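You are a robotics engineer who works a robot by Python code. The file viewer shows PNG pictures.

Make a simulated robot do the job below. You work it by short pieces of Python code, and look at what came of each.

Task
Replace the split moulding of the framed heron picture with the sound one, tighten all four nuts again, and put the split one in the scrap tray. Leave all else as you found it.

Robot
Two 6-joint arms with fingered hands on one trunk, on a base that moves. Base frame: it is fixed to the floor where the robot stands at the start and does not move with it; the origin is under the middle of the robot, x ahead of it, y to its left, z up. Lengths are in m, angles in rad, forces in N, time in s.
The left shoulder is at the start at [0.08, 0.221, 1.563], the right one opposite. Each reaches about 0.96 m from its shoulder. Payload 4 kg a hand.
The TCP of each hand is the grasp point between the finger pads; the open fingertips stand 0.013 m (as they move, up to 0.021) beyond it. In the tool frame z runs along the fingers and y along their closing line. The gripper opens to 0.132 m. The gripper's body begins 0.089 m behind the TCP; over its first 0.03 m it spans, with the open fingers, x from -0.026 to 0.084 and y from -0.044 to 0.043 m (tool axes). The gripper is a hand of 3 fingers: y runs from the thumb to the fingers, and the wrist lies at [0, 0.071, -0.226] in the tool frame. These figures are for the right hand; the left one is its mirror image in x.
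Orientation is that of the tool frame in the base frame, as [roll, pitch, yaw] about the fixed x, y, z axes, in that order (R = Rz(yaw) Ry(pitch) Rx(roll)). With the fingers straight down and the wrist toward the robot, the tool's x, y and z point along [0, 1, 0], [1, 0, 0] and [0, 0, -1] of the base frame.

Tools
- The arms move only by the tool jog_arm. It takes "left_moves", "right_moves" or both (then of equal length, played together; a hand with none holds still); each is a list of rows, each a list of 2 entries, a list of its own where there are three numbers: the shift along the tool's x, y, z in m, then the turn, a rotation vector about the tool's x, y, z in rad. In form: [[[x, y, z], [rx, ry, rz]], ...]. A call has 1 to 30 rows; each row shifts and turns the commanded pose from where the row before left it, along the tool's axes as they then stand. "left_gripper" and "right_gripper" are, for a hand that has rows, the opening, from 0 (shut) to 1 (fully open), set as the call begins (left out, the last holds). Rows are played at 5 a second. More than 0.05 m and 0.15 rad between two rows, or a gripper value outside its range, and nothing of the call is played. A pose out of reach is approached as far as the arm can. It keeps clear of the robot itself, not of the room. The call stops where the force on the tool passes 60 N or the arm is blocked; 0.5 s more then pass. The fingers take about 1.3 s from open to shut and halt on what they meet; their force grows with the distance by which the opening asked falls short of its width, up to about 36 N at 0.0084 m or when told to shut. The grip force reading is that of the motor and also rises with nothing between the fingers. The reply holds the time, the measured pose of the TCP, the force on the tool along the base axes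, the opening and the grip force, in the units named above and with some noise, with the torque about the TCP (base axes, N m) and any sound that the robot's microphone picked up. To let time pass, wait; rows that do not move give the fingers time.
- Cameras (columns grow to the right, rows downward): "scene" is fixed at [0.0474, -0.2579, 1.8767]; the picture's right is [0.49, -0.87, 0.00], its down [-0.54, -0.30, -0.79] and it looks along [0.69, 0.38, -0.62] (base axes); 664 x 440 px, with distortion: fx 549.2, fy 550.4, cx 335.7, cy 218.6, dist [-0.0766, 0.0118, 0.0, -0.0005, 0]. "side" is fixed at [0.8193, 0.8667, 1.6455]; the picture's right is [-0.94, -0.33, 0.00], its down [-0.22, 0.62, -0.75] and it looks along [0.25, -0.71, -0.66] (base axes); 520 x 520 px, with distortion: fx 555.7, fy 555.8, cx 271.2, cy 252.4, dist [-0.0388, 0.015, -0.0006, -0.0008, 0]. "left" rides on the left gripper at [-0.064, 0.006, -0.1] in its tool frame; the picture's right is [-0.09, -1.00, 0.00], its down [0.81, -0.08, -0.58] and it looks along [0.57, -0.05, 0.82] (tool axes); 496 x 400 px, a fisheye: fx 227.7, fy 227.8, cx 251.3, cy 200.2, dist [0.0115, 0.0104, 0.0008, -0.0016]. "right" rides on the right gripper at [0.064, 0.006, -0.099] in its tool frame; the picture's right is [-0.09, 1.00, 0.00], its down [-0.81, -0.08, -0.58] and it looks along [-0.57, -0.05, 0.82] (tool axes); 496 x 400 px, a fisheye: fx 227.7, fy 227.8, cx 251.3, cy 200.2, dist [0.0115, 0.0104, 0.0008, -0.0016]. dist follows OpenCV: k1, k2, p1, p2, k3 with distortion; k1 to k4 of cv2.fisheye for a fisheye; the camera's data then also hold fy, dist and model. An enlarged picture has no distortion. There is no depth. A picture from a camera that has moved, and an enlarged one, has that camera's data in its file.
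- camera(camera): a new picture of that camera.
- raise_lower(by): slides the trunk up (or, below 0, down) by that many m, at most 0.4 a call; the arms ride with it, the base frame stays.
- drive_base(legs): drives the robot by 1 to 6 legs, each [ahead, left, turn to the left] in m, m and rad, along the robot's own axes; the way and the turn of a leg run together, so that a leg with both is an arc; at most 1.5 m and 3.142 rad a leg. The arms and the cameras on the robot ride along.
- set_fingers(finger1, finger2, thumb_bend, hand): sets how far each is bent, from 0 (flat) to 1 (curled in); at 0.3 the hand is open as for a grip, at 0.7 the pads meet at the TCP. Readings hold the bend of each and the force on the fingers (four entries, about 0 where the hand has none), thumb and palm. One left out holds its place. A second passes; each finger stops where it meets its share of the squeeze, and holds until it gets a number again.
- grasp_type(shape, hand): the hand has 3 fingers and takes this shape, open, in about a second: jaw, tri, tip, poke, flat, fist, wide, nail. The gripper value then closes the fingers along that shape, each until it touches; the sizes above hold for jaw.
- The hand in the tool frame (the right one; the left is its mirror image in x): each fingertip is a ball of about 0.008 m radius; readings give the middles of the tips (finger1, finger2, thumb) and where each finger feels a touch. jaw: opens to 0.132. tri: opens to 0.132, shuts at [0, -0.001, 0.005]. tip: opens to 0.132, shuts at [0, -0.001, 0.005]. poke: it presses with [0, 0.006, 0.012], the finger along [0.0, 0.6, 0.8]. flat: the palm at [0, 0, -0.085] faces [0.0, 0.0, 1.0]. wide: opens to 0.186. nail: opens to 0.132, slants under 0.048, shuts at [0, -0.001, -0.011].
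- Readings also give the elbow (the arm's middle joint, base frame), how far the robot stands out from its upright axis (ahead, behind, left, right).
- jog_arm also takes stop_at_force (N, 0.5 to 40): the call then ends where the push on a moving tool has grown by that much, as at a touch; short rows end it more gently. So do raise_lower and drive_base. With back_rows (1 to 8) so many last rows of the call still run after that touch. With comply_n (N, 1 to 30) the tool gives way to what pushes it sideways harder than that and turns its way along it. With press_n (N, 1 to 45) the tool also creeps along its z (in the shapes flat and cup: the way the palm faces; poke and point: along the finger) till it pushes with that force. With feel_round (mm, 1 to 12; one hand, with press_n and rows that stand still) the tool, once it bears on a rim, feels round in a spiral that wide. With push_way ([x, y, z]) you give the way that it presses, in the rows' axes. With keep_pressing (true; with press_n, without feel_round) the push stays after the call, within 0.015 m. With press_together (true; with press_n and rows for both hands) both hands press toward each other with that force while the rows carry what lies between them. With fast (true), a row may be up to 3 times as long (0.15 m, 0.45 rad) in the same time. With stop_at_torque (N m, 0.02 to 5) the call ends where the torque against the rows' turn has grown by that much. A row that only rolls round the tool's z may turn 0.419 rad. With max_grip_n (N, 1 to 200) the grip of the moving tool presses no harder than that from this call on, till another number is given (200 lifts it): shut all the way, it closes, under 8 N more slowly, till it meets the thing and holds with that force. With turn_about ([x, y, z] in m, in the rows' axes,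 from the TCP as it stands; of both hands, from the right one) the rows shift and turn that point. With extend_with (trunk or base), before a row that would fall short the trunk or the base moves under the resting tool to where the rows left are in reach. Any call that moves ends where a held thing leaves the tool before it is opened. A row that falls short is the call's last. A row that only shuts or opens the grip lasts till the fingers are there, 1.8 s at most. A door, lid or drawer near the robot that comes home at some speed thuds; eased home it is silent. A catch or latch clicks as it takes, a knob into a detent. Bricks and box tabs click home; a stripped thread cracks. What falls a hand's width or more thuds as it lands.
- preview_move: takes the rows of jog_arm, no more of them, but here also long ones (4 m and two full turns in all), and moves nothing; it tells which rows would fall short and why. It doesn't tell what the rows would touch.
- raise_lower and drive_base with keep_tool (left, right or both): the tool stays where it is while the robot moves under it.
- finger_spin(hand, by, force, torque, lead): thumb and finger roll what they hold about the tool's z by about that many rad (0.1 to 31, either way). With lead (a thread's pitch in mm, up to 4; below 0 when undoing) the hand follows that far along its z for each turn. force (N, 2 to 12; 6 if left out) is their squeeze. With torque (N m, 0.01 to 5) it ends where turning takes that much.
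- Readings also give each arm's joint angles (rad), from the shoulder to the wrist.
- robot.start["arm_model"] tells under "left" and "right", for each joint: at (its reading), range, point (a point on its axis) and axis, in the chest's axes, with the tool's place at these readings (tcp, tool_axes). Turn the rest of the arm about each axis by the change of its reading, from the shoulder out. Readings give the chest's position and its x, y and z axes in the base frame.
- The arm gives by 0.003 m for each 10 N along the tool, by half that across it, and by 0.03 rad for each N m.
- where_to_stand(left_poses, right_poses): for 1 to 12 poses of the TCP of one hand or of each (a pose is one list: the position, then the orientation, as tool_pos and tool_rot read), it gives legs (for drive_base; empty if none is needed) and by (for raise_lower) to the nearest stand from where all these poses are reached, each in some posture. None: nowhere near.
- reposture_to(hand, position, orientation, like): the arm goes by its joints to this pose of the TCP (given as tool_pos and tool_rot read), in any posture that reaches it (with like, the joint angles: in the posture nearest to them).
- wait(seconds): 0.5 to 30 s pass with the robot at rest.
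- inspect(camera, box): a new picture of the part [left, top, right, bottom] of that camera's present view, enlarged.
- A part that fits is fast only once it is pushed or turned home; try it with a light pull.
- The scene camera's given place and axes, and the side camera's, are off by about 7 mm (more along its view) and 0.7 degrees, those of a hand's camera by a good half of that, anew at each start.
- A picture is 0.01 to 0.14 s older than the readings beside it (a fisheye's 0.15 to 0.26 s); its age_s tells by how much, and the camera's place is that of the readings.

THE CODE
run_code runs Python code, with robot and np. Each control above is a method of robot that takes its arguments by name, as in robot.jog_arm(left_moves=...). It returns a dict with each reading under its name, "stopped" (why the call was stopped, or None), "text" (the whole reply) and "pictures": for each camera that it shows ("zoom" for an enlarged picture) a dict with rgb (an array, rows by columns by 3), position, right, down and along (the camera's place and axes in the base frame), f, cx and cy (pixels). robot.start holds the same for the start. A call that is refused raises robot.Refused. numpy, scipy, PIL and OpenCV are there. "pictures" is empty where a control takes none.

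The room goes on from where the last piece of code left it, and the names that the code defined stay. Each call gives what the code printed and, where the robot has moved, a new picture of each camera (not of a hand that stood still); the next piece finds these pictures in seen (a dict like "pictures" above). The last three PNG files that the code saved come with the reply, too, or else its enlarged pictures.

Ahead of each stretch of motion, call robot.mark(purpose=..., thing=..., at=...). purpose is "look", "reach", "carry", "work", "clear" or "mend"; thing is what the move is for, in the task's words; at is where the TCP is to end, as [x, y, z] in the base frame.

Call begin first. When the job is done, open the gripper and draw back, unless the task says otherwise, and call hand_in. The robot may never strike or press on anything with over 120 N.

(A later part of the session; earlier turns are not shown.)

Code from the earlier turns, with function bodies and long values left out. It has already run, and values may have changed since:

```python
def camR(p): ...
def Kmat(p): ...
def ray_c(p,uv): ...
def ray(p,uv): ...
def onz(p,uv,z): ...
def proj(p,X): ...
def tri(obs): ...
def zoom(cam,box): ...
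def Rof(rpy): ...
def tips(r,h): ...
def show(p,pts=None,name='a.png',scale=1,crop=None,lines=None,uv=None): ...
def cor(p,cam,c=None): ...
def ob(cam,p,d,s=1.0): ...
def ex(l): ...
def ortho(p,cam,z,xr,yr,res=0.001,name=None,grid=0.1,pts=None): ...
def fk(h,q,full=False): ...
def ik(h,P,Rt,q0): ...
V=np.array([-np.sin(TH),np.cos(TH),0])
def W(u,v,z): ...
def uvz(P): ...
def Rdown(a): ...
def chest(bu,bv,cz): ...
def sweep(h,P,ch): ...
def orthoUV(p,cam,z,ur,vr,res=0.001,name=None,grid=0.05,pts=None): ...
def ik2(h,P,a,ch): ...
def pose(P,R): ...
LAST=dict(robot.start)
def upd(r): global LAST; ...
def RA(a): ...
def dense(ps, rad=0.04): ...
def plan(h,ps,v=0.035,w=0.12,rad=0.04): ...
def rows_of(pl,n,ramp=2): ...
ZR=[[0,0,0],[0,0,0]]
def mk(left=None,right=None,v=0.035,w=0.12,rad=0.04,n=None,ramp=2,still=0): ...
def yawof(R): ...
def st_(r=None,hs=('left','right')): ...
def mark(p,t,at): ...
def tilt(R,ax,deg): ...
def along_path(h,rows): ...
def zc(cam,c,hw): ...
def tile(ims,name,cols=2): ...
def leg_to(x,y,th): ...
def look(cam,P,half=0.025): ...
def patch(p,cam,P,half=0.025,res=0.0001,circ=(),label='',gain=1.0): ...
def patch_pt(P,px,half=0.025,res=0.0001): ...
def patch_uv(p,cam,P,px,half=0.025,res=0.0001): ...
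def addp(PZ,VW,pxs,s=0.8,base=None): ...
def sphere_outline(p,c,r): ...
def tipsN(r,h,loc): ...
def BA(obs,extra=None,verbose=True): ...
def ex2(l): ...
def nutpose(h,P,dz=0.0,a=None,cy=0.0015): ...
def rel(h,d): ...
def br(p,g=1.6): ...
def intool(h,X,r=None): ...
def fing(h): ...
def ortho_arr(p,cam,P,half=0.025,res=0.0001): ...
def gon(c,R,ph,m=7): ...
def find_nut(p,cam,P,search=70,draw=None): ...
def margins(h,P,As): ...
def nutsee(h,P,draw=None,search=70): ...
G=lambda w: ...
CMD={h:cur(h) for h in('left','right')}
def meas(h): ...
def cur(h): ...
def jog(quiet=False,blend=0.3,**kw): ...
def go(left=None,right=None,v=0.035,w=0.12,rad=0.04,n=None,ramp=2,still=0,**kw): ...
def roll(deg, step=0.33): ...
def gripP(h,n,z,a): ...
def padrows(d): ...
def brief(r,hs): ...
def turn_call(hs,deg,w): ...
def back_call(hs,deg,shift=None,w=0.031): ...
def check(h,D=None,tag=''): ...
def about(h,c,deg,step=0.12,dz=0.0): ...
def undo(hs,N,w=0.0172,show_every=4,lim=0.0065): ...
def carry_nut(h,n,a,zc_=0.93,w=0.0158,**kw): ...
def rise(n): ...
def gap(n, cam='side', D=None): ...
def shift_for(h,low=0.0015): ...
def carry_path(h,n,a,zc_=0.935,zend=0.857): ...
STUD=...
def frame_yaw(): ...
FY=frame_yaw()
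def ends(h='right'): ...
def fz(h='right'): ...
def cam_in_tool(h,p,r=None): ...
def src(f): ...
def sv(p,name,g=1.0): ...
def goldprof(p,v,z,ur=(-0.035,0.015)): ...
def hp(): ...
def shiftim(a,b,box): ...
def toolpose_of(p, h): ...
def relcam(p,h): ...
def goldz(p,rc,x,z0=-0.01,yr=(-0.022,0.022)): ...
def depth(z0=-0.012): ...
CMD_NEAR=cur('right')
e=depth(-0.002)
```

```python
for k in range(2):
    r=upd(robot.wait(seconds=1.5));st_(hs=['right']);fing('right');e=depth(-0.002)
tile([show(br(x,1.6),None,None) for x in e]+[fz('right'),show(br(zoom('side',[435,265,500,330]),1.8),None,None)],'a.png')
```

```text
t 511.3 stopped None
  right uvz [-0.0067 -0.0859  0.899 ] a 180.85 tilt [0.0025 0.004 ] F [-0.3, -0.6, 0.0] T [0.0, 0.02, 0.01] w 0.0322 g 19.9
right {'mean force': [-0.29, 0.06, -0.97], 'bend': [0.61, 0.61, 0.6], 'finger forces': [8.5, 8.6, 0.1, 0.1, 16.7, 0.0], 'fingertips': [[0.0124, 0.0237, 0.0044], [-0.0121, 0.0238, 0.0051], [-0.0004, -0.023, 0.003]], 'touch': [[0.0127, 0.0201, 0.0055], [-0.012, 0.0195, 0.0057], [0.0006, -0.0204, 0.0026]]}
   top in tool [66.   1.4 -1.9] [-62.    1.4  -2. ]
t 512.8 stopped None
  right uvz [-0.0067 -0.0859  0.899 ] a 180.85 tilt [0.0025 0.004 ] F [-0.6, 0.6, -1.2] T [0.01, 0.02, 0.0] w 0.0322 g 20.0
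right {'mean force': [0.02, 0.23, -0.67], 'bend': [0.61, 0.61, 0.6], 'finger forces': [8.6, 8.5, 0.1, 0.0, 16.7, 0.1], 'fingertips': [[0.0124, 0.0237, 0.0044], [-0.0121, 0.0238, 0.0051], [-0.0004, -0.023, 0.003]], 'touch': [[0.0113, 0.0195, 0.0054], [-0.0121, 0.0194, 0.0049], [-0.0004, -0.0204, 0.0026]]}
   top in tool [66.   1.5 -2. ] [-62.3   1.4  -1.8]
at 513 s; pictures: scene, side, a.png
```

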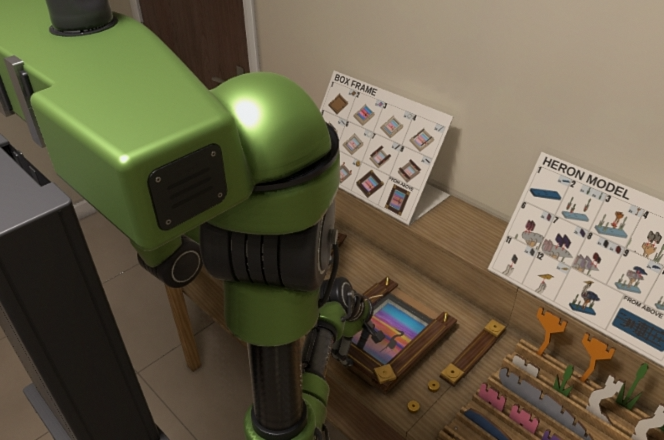

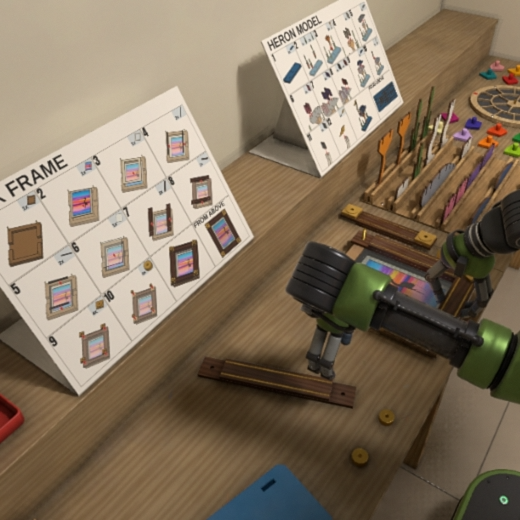

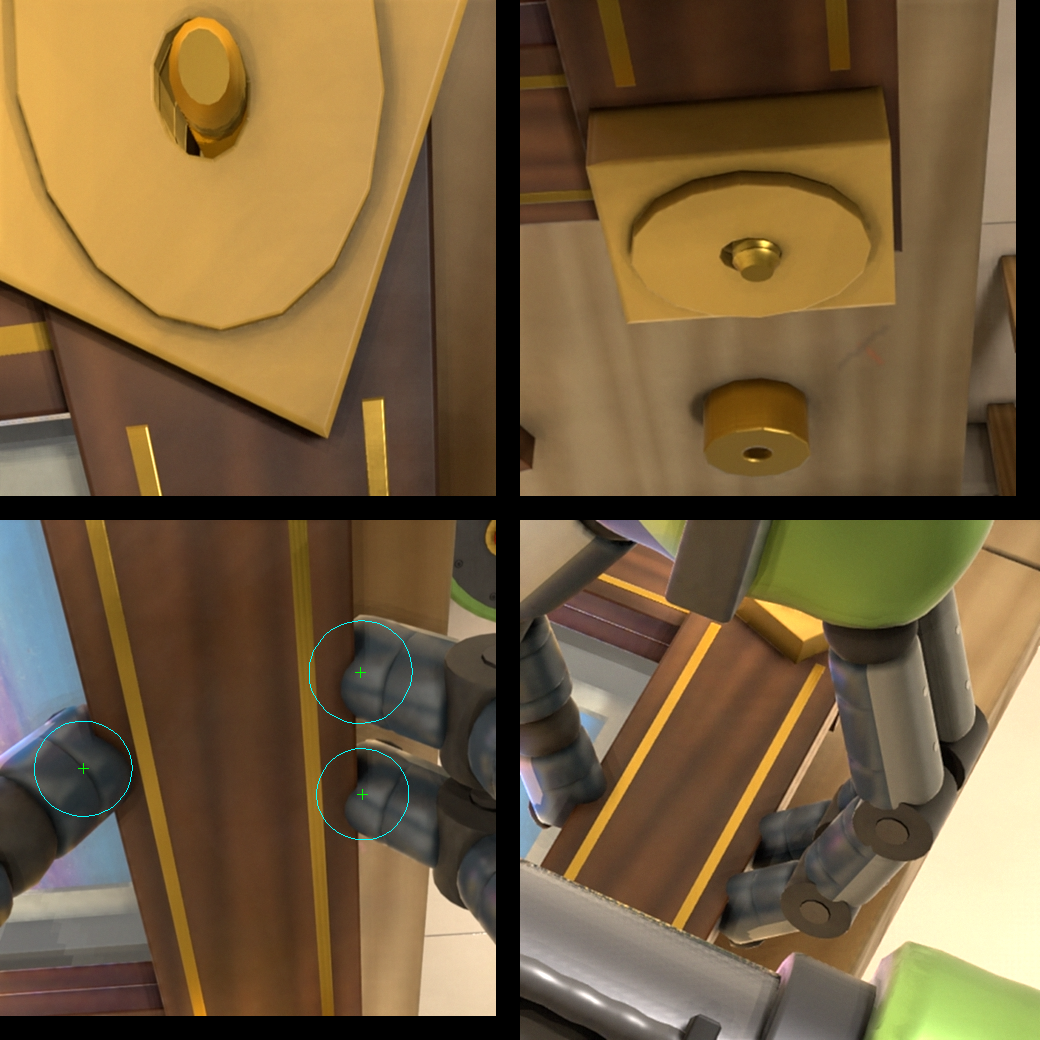

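```python
NEAR_ON=e;POSE_NEAR_ON=meas('right')
r=jog(right_moves=[[[0,0,-0.005],[0,0,0]]]*7,stop_at_force=6,blend=0);fing('right');e=depth(-0.002)
assert not r['stopped'] and 0.030<r['right_width']<0.037
NEAR_UP=e;CMD_NEAR_UP=cur('right')
mark('reach','split moulding',W(0.105,0.0045,0.892))
P,R=cur('right')
r=go(left=[(W(0.105,0.0045,0.932),RA(90+FY))],right=[(P+[0,0,0.006]-0.01*V,R),(P+[0,0,0.008]-0.07*V,R)],v=0.025,ramp=3,still=2,blend=0);fing('right');e=depth(-0.002)
pz={n:look('left',STUD[n]-[0,0,0.012],0.035) for n in('NL','FL')}
tile([patch(pz[n],'left',STUD[n],circ=(0.0019,),label=n+' stud',gain=1.4) for n in pz]+[show(br(pz[n],1.5),None,None) for n in pz],'a.png',2)
p=robot.camera(camera='left')['pictures']['left'];orthoUV(p,'left',0.8935,(-0.05,0.26),(-0.05,0.06),0.0003,'b.png',grid=0.02)
```

```text
track err mm [-0.2  1.8 -0.3] rot [ 0.003 -0.004 -0.002]
t 514.8 stopped None
  right uvz [-0.0072 -0.0852  0.9337] a 180.85 tilt [0.0025 0.004 ] F [0.1, -0.2, -0.9] T [0.05, -0.01, 0.0] w 0.0321 g 20.1
right {'bend': [0.61, 0.61, 0.6], 'finger forces': [8.4, 8.4, 0.1, 0.1, 16.9, 0.0], 'fingertips': [[0.0124, 0.0237, 0.0044], [-0.0121, 0.0238, 0.0051], [-0.0004, -0.023, 0.003]], 'touch': [[0.0125, 0.0207, 0.0053], [-0.0118, 0.0199, 0.0052], [-0.0004, -0.0204, 0.0026]]}
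   top in tool [66.   1.4 -2.1] [-62.4   1.3  -1.7]
   track err mm [1.9 0.9 2.1] rot [-0.004 -0.004 -0.003]
   track err mm [ 0.2 -0.8  0.7] rot [ 0.003 -0.004 -0.002]
t 517.2 stopped None
  left uvz [0.1069 0.0054 0.9341] a 90.88 tilt [0.0039 0.0037] F [-0.5, -0.3, 0.1] T [0.0, -0.05, 0.01] w 0.0581 g 0.1
  right uvz [-0.0068 -0.1578  0.9427] a 180.85 tilt [0.0025 0.004 ] F [0.1, -0.2, -1.0] T [0.01, 0.02, -0.01] w 0.0321 g 20.3
right {'mean force': [0.16, 0.09, -0.68], 'bend': [0.61, 0.61, 0.6], 'finger forces': [8.6, 8.3, 0.0, 0.0, 16.9, 0.1], 'fingertips': [[0.0124, 0.0237, 0.0044], [-0.0121, 0.0238, 0.0051], [-0.0004, -0.023, 0.003]], 'touch': [[0.0118, 0.0202, 0.0054], [-0.0119, 0.0204, 0.0049], [0.0003, -0.0205, 0.003]]}
   top in tool [66.   1.4 -1.8] [-62.4   1.3  -1.7]
at 517 s; pictures: scene, right, left, side, a.png, b.png
```

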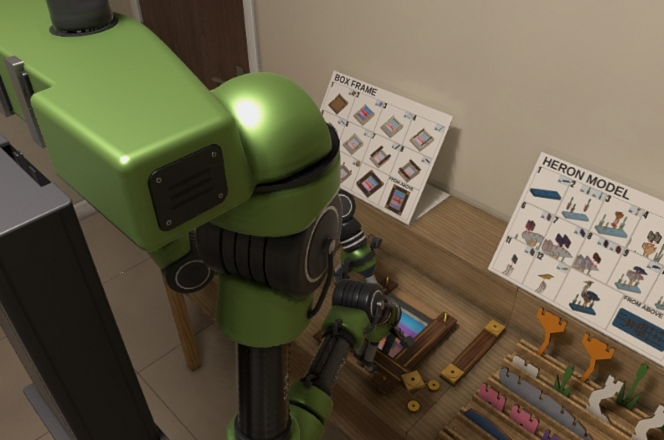

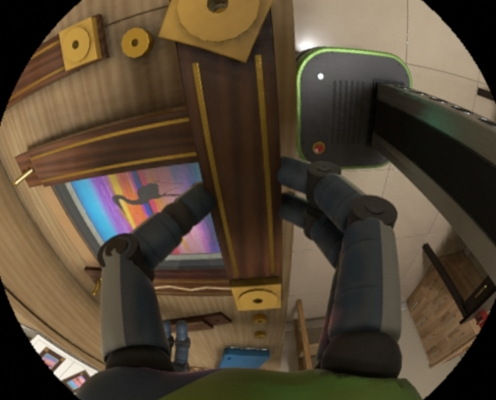

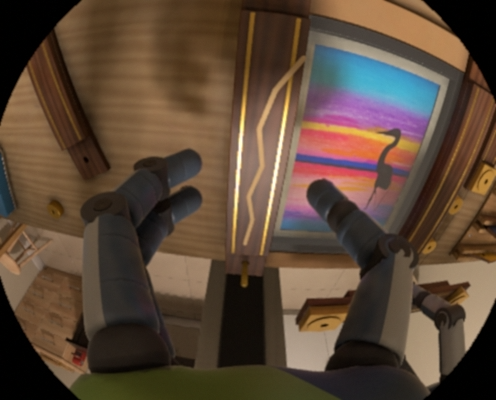

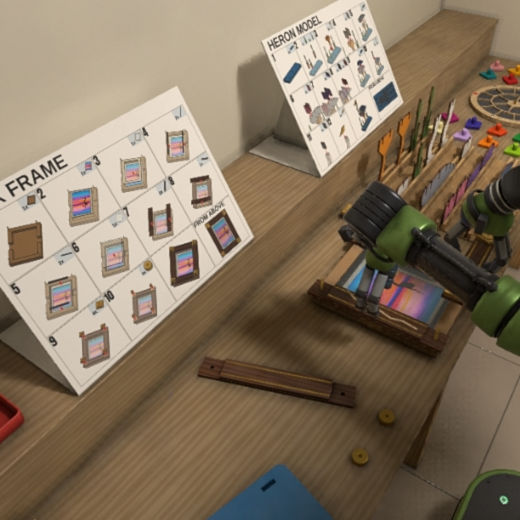

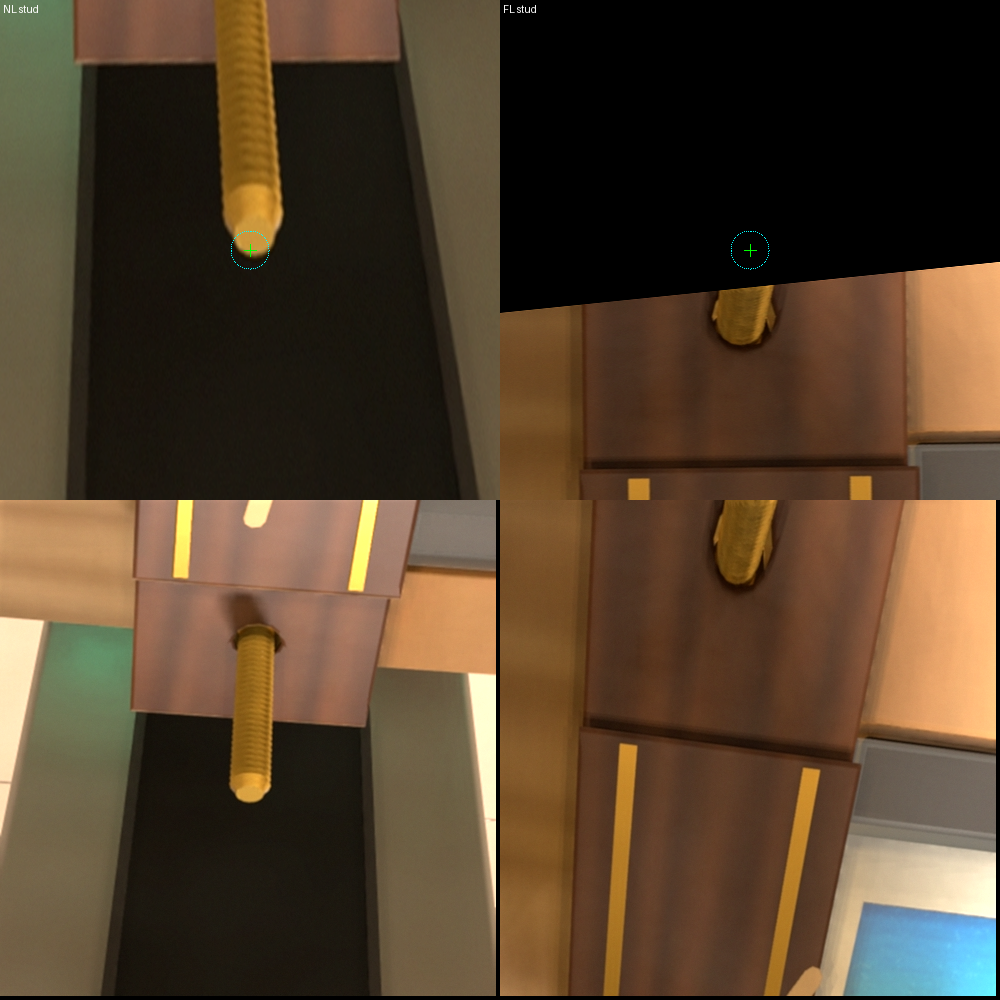

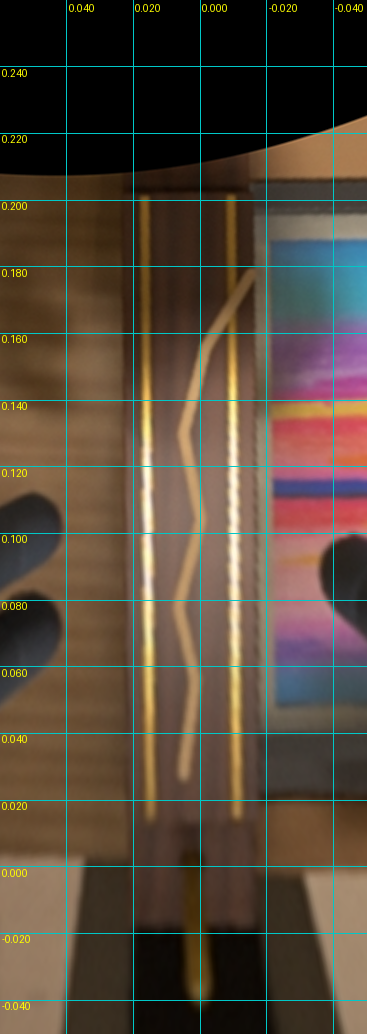

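```python
D=[]
for n in ('NL','FL'):
    p=look('side',STUD[n]-[0,0,0.014],0.04);D.append(patch(p,'side',STUD[n],half=0.02,res=0.0001,circ=(0.0019,),label=n+' side top',gain=1.4))
    D.append(patch(p,'side',STUD[n]*[1,1,0]+[0,0,0.8855],half=0.02,circ=(0.0036,),label=n+' side hole',gain=1.6))
SP={'N':W(0.078,0.173,0.858),'F':W(0.294,0.252,0.858)}
for n in SP:
    p=look('side',SP[n],0.03);D.append(patch(p,'side',SP[n],half=0.02,circ=(0.0036,),label='spare '+n,gain=1.8))
tile(D,'a.png',3)
D=[]
for n in ('FR','NR'):
    for cam in ('scene','side'):
        p=look(cam,STUD[n]-[0,0,0.01],0.04);D.append(patch(p,cam,STUD[n],half=0.02,circ=(0.0019,),label=n+' '+cam,gain=1.4))
tile(D,'b.png',2)
```

```text
at 517 s; pictures: a.png, b.png
```

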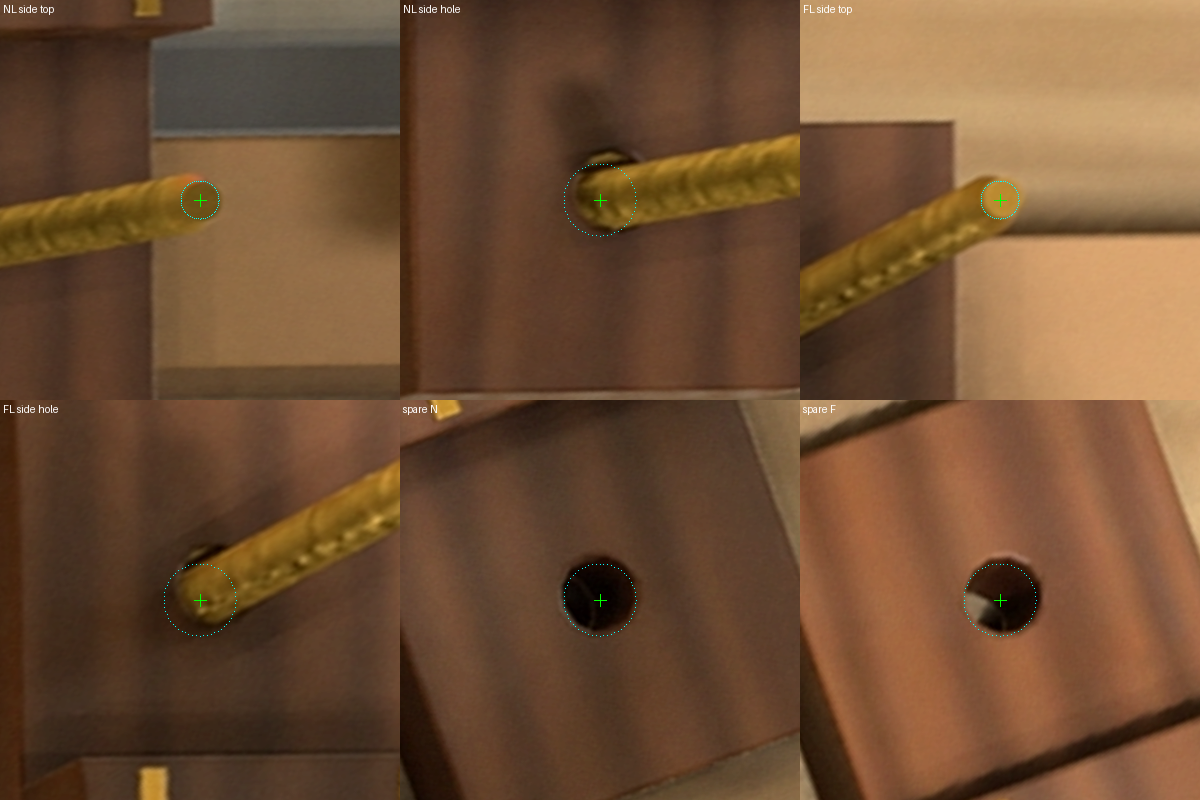

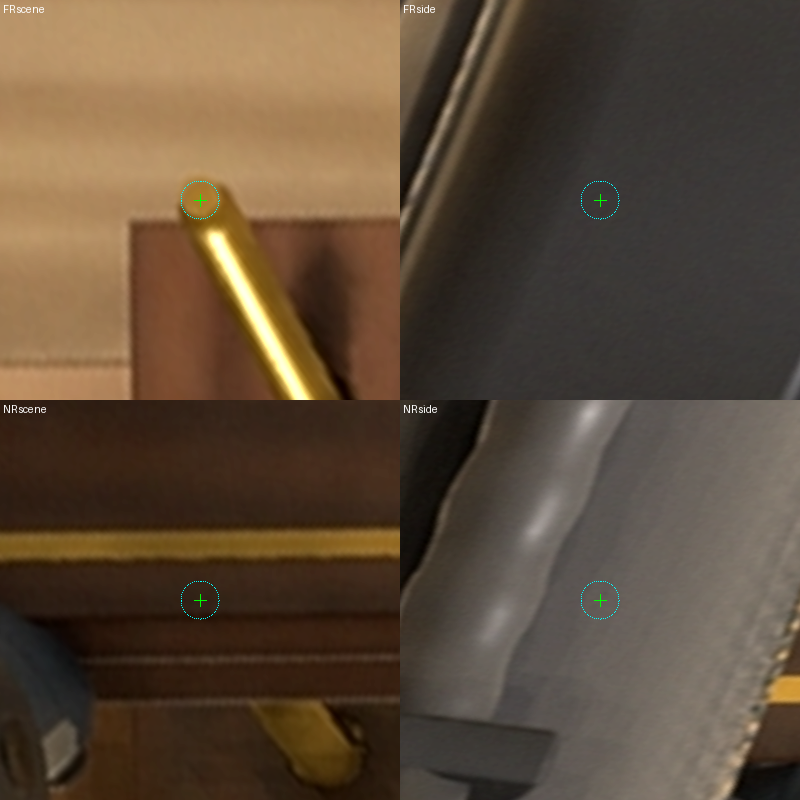

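```python
TL=W(0.1055,0.0012,0)
r=go(left=[(TL+[0,0,0.915],RA(90+FY)),(TL+[0,0,0.896],RA(90+FY))],v=0.012,blend=0,left_gripper=G(0.055))
r=jog(blend=0,left_moves=[[[0,0,0.001],[0,0,0]]]*7,stop_at_force=2);fing('left')
def endsL(): return [zoom('left',[205,5,315,85]),zoom('left',[210,245,285,315])]
eL=endsL();rcL=[relcam(p,'left') for p in eL]
def depthL(z0=-0.002):
    e=endsL();print('   L top in tool',goldz(e[0],rcL[0],-0.06,z0),goldz(e[1],rcL[1],0.07,z0));return e
e=depthL()
tile([show(br(x,1.6),None,None) for x in e]+[fz('left'),show(br(look('side',TL+[0,0,0.89],0.06),1.6),None,None)],'a.png')
```

```text
track err mm [1.4 1.  0.7] rot [-0.004 -0.002 -0.003]
t 518.8 stopped None
  left uvz [0.1069 0.0022 0.8967] a 90.88 tilt [0.0019 0.0036] F [0.4, -0.9, -0.1] T [0.0, 0.0, 0.01] w 0.0551 g 0.0
   track err mm [0.7 0.  3.3] rot [-0.002 -0.004 -0.003]
t 520.7 stopped stopped in row 7 (left hand): the force on the tool changed by as much as was asked; the commanded pose now lies on the row's line, as far along as the tool got
  left uvz [0.1062 0.0012 0.8923] a 90.88 tilt [0.004  0.0017] F [-0.2, 0.0, 0.4] T [-0.03, -0.01, -0.02] w 0.0551 g 0.1
left {'bend': [0.53, 0.53, 0.53], 'finger forces': [0.0, 0.1, 0.0, 0.1, 0.1, 0.0], 'fingertips': [[-0.0122, 0.0346, 0.0045], [0.0118, 0.0352, 0.0054], [-0.0004, -0.0371, 0.0043]]}
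   L top in tool [-60.1   1.1  -3.5] [69.6  1.9 -2.3]
at 521 s; pictures: scene, left, side, a.png
```

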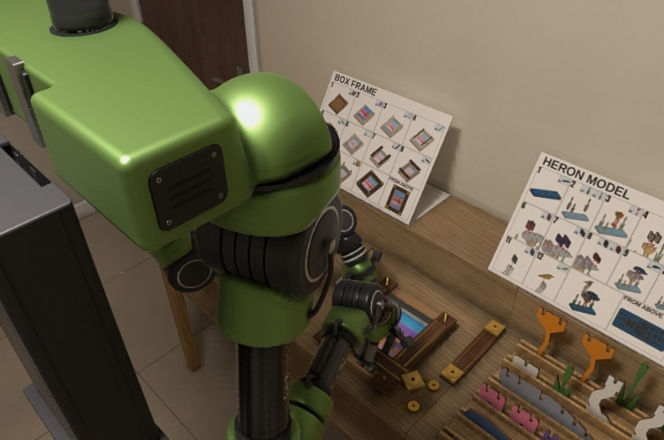

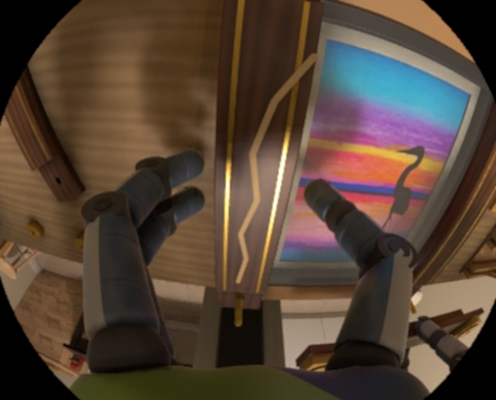

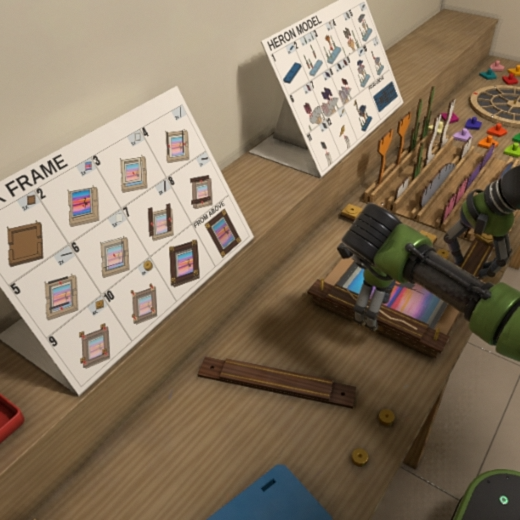

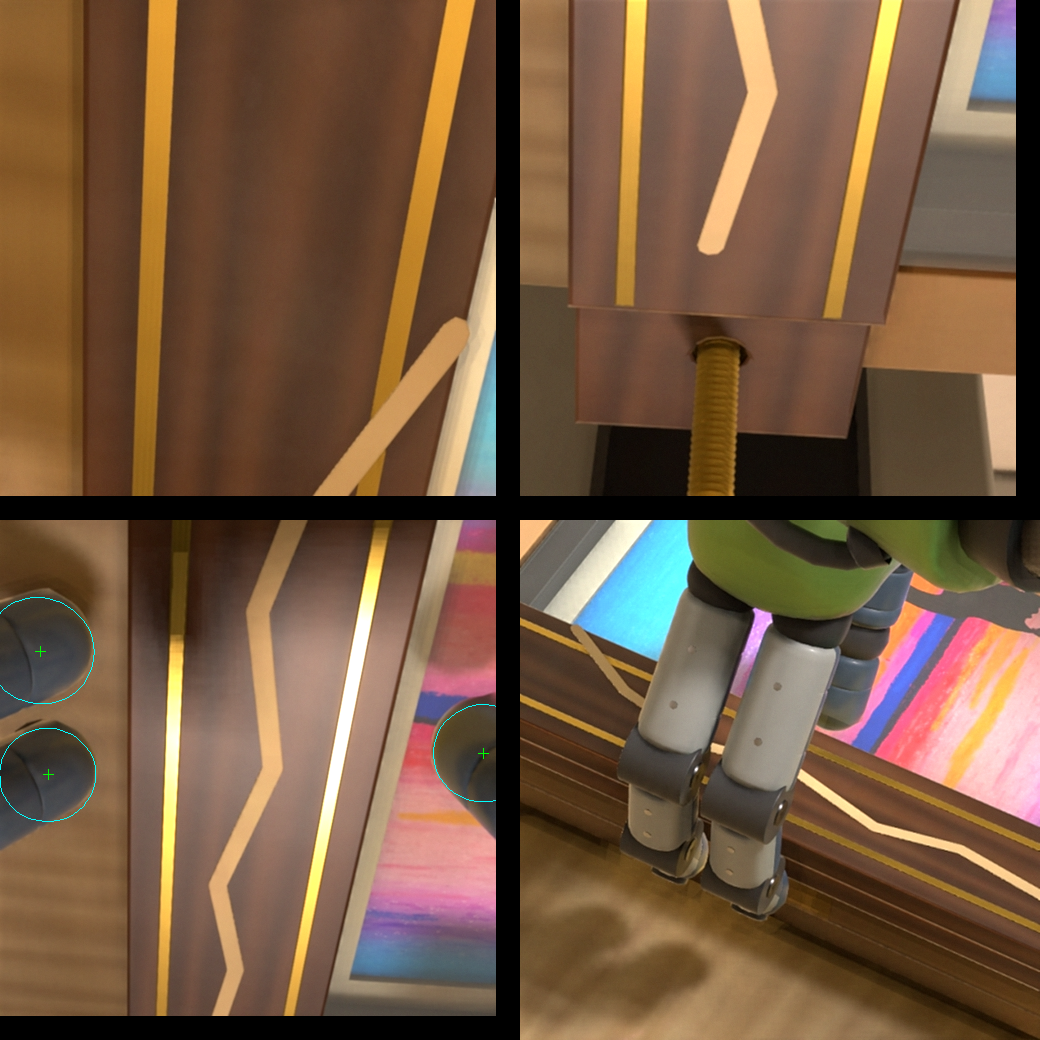

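```python
CMD['left']=(TL+[0,0,0.8918],RA(90+FY))
r=jog(blend=0,left_moves=[[[0,0,0.001],[0,0,0]]]+[ZR]*8,left_gripper=0.0,max_grip_n=20);fing('left');e=depthL()
CMD_LONG=cur('left');POSE_LONG=meas('left')
if r['left_finger forces'][4]>14:
    mark('carry','split moulding',W(0.19,0.10,0.864))
    r=jog(blend=0,left_moves=[[[0,0,-0.004],[0,0,0]]]*4+[ZR,ZR],stop_at_force=6);fing('left');e=depthL()
tile([show(br(x,1.6),None,None) for x in e]+[fz('left'),show(br(look('side',TL+[0,0,0.89],0.15),1.6),None,None)],'a.png')
depth(-0.002);fing('right')
```

```text
track err mm [0.6 0.5 2.1] rot [-0.002 -0.004 -0.003]
t 522.6 stopped None
  left uvz [0.1061 0.0017 0.8929] a 90.88 tilt [0.004  0.0017] F [1.4, -0.1, 2.4] T [-0.05, 0.01, -0.01] w 0.0377 g 20.0
left {'mean force': [-0.12, -0.63, 3.17], 'bend': [0.58, 0.58, 0.6], 'finger forces': [8.7, 8.6, 0.1, 0.1, 19.2, 0.0], 'fingertips': [[-0.0113, 0.0274, 0.0055], [0.0112, 0.0268, 0.0053], [0.0, -0.0238, 0.0025]], 'touch': [[-0.0121, 0.022, 0.0058], [0.0116, 0.0214, 0.0048], [-0.0004, -0.0188, 0.0045]]}
   L top in tool [-60.2   1.6  -4.9] [68.1  2.4 -3.4]
   track err mm [-1.  -0.9  1.1] rot [-0.004 -0.004 -0.003]
t 524.0 stopped None
  left uvz [0.1045 0.0003 0.9079] a 90.88 tilt [0.0039 0.0037] F [-0.2, 0.5, 0.1] T [0.02, -0.01, 0.03] w 0.0371 g 20.0
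left {'mean force': [-0.24, 0.4, -0.52], 'bend': [0.58, 0.58, 0.6], 'finger forces': [8.7, 8.7, 0.0, 0.0, 17.6, 0.0], 'fingertips': [[-0.0113, 0.0274, 0.0055], [0.0112, 0.0268, 0.0053], [0.0, -0.0238, 0.0025]], 'touch': [[-0.0122, 0.0228, 0.0052], [0.0115, 0.0219, 0.0059], [0.0, -0.0183, 0.0034]]}
   L top in tool [-60.2   2.   -4.7] [68.7  2.6 -2.9]
   top in tool [66.   1.1 -1.4] [-61.6   0.9  -2.3]
right {'mean force': [0.11, -0.29, -0.53], 'bend': [0.61, 0.61, 0.6], 'finger forces': [9.1, 9.4, 0.0, 0.1, 18.2, 0.1], 'fingertips': [[0.0117, 0.0226, 0.0052], [-0.0119, 0.0226, 0.0051], [-0.0004, -0.023, 0.003]], 'touch': [[0.0125, 0.0199, 0.0047], [-0.0122, 0.0203, 0.0056], [0.0002, -0.0206, 0.0035]]}
at 524 s; pictures: scene, left, side, a.png
```

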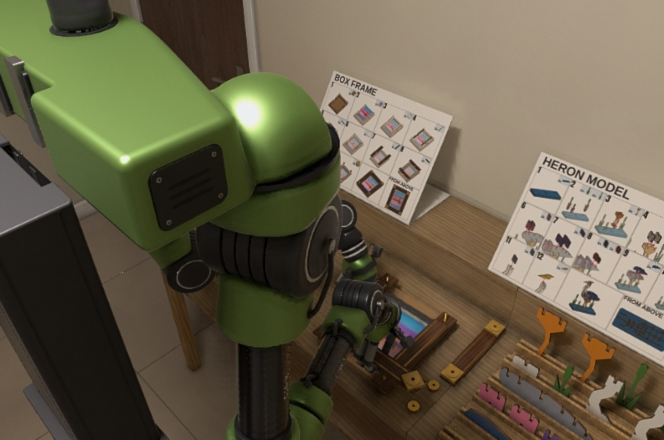

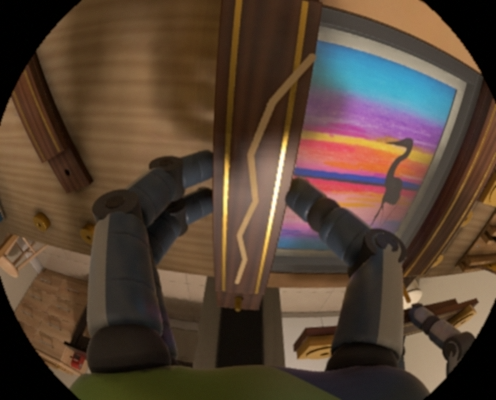

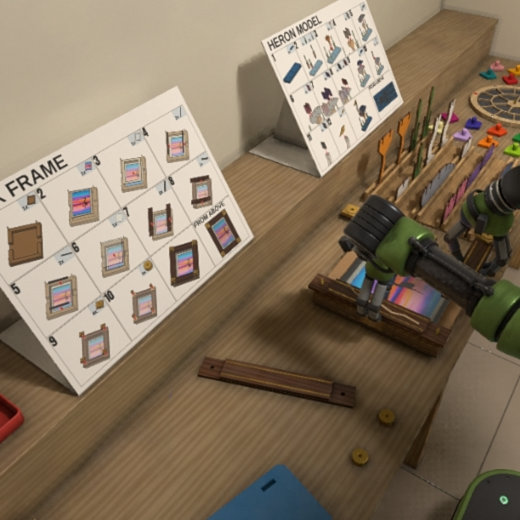

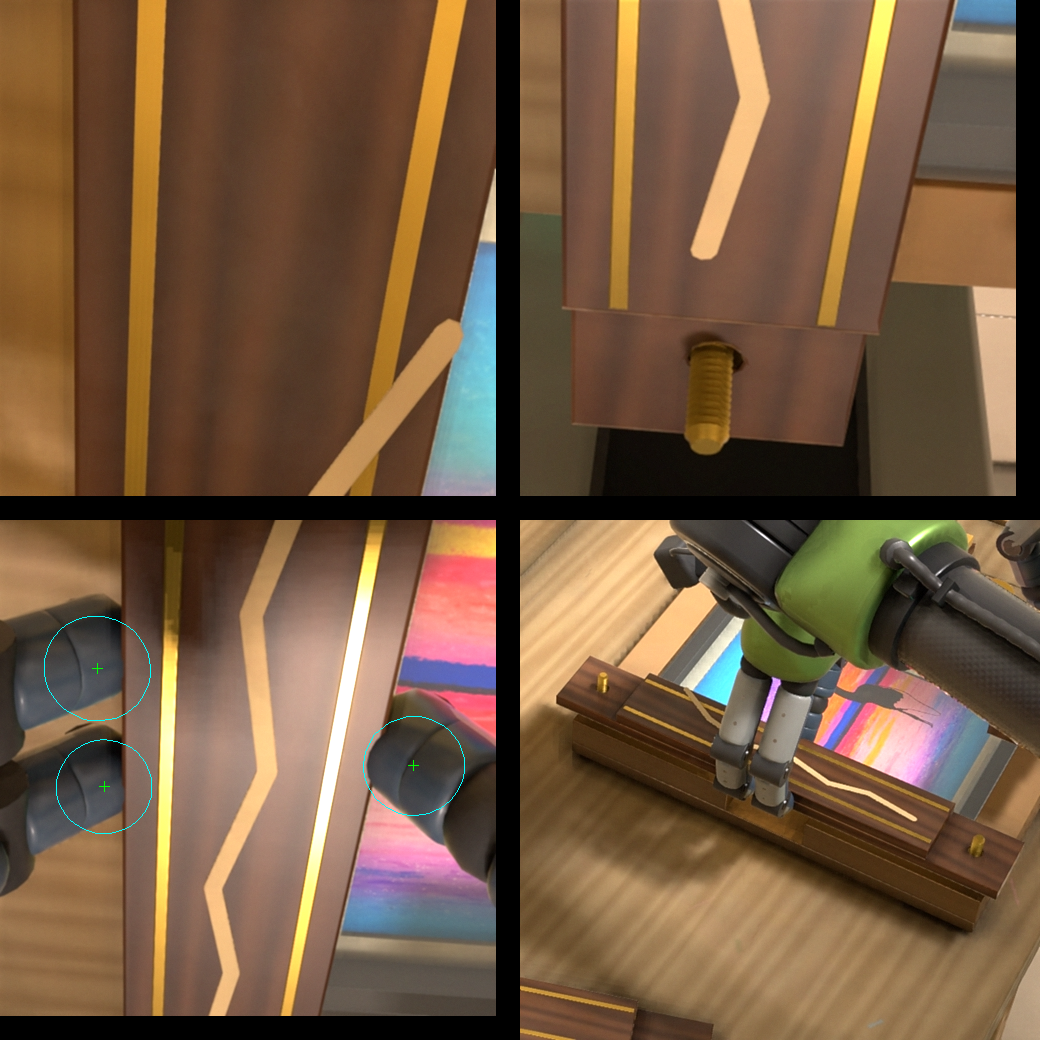

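```python
r=jog(blend=0,left_moves=[[[0,0,-0.005],[0,0,0]]]*6,stop_at_force=6);fing('left');e=depthL()
assert not r['stopped'] and r['left_width']>0.03
CMD_LONG_UP=cur('left');print(uvz(CMD_LONG_UP[0]))
D=[]
for n in ('NL','FL'):
    p=look('side',STUD[n],0.04);D.append(patch(p,'side',STUD[n]*[1,1,0]+[0,0,0.9315],half=0.02,circ=(0.0036,),label=n+' hole at .9315',gain=1.6))
LONG_UP=e
SPL=W(0.17,0.11,0);R=RA(90+FY)
r=go(left=[(W(0.125,0.05,0.939),R),(SPL+[0,0,0.925],RA(90)),(SPL+[0,0,0.869],RA(90))],v=0.022,rad=0.025,blend=0)
r=jog(blend=0,left_moves=[[[0,0,0.002],[0,0,0]]]*5,stop_at_force=3);fing('left');e=depthL()
tile(D+[show(br(look('side',SPL+[0,0,0.86],0.16),1.6),None,None)],'a.png',3)
depth(-0.002);fing('right')
```

```text
track err mm [ 0.5  2.2 -1.4] rot [-0.004 -0.004 -0.003]
t 525.7 stopped None
  left uvz [0.106  0.0034 0.9354] a 90.88 tilt [0.0039 0.0037] F [-0.8, 0.0, -1.8] T [0.02, -0.03, -0.02] w 0.0372 g 19.8
left {'bend': [0.58, 0.58, 0.6], 'finger forces': [9.3, 9.1, 0.0, 0.1, 18.2, 0.0], 'fingertips': [[-0.0113, 0.0274, 0.0055], [0.0112, 0.0268, 0.0053], [0.0, -0.0238, 0.0025]], 'touch': [[-0.012, 0.0216, 0.0052], [0.012, 0.0221, 0.0049], [0.0006, -0.0175, 0.0024]]}
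   L top in tool [-60.2   1.9  -5.1] [69.2  2.6 -2.6]
[0.1055 0.0012 0.9368]
   track err mm [0.4 0.8 0.7] rot [-0.004 -0.002  0.002]
t 528.4 stopped None
  left uvz [0.1704 0.1108 0.8697] a 89.91 tilt [0.002  0.0036] F [0.0, 0.2, -1.2] T [0.0, 0.0, 0.0] w 0.0372 g 20.3
   track err mm [0.5 1.2 5.6] rot [-0.006 -0.002  0.002]
t 529.9 stopped stopped in row 5 (left hand): the force on the tool changed by as much as was asked; the commanded pose now lies on the row's line, as far along as the tool got
  left uvz [0.1705 0.1112 0.8646] a 89.91 tilt [0.002  0.0056] F [-1.1, -0.5, -0.4] T [0.04, -0.02, -0.01] w 0.0375 g 19.6
left {'bend': [0.58, 0.59, 0.6], 'finger forces': [9.7, 9.0, 0.0, 0.1, 18.1, 0.0], 'fingertips': [[-0.0113, 0.0274, 0.0055], [0.0112, 0.0268, 0.0053], [0.0, -0.0238, 0.0025]], 'touch': [[-0.0107, 0.0225, 0.0051], [0.0118, 0.0223, 0.0051], [-0.0003, -0.0176, 0.0026]]}
   L top in tool [-60.2   1.7  -4.8] [68.7  2.4 -2.9]
   top in tool [66.   1.1 -1.5] [-61.7   0.9  -2.2]
right {'bend': [0.61, 0.61, 0.6], 'finger forces': [9.2, 9.3, 0.0, 0.0, 18.3, 0.1], 'fingertips': [[0.0117, 0.0226, 0.0052], [-0.0119, 0.0226, 0.0051], [-0.0004, -0.023, 0.003]], 'touch': [[0.0118, 0.0195, 0.004], [-0.0122, 0.0207, 0.0049], [-0.0004, -0.0199, 0.0032]]}
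at 530 s; pictures: scene, left, side, a.png
```

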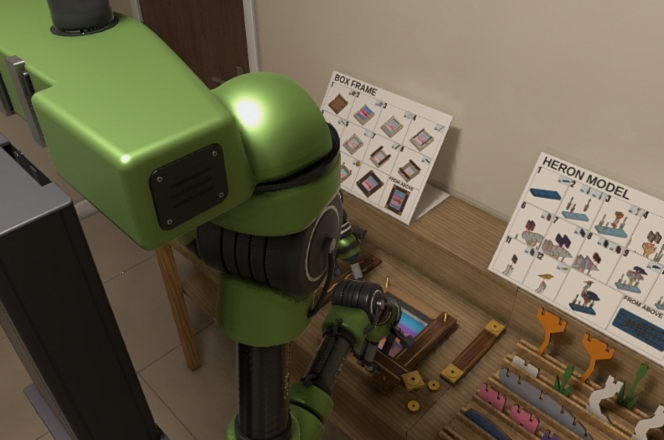

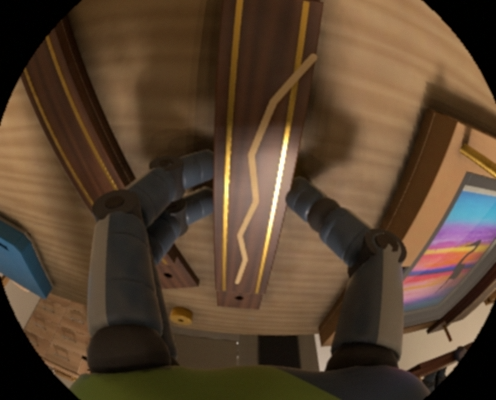

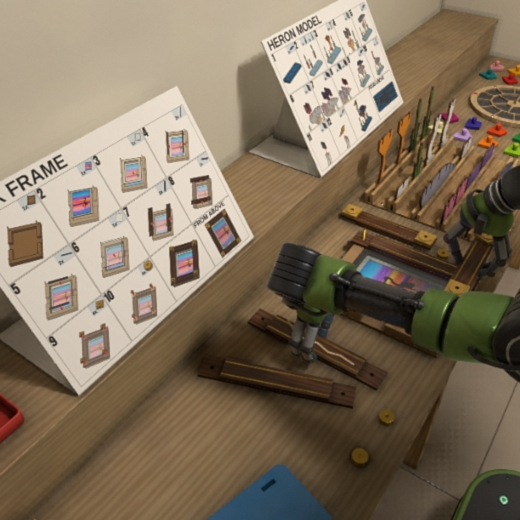

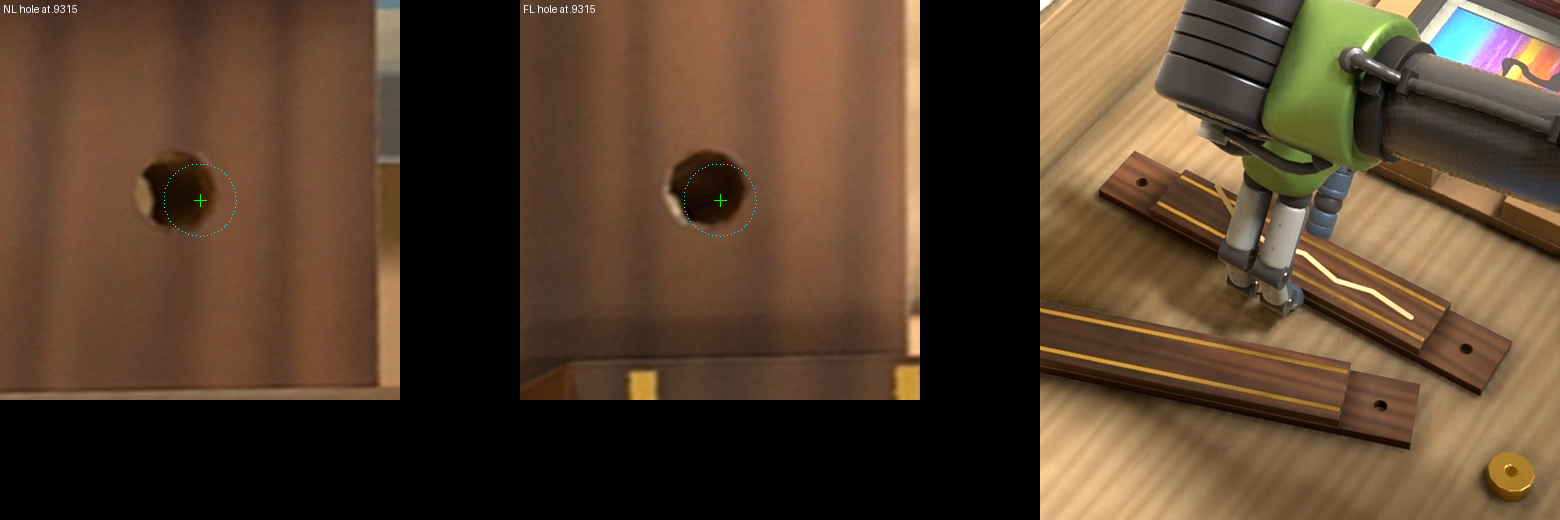

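```python
CMD['left']=(SPL+[0,0,0.8635],RA(90))
mark('clear','split moulding',SPL+[0,0,0.895])
r=jog(blend=0,left_moves=[ZR,ZR],left_gripper=G(0.055))
TS=W(0.1872,0.2105,0)
mark('reach','sound moulding',TS+[0,0,0.863])
r=go(left=[(SPL+[0,0,0.905],RA(90)),(TS+[0,0,0.905],RA(110)),(TS+[0,0,0.869],RA(110))],v=0.022,rad=0.018,blend=0)
r=jog(blend=0,left_moves=[[[0,0,0.0015],[0,0,0]]]*6,stop_at_force=2);fing('left');e=depthL()
tile([show(br(x,1.6),None,None) for x in e]+[fz('left'),show(br(look('side',TS+[0,0,0.86],0.15),1.6),None,None)],'a.png')
```

```text
track err mm [0.3 1.1 1.4] rot [-0.004 -0.002  0.002]
t 531.2 stopped None
  left uvz [0.1703 0.1111 0.8649] a 89.91 tilt [0.002  0.0036] F [-1.0, 0.5, 1.4] T [-0.03, -0.01, -0.04] w 0.0546 g 0.1
   track err mm [-0.   0.6  1.4] rot [-0.001 -0.002  0.001]
t 533.7 stopped None
  left uvz [0.1872 0.2111 0.8704] a 109.92 tilt [0.0017 0.0012] F [-0.3, 0.1, 0.4] T [0.02, -0.01, -0.01] w 0.0551 g 0.0
   track err mm [1.  1.3 4.6] rot [-0.001 -0.003  0.002]
t 535.7 stopped stopped in row 6 (left hand): the force on the tool changed by as much as was asked; the commanded pose now lies on the row's line, as far along as the tool got
  left uvz [0.1882 0.2118 0.8646] a 109.86 tilt [0.0026 0.0016] F [0.3, -0.2, 0.4] T [-0.05, 0.02, 0.03] w 0.0555 g 0.0
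left {'bend': [0.53, 0.54, 0.53], 'finger forces': [0.1, 0.1, 0.1, 0.0, 0.2, 0.1], 'fingertips': [[-0.0119, 0.0358, 0.0053], [0.0118, 0.0345, 0.0054], [-0.0004, -0.0373, 0.0035]]}
   L top in tool [-59.9   2.8  -0.3] [70.9  2.4 -1.3]
at 536 s; pictures: scene, left, side, a.png
```

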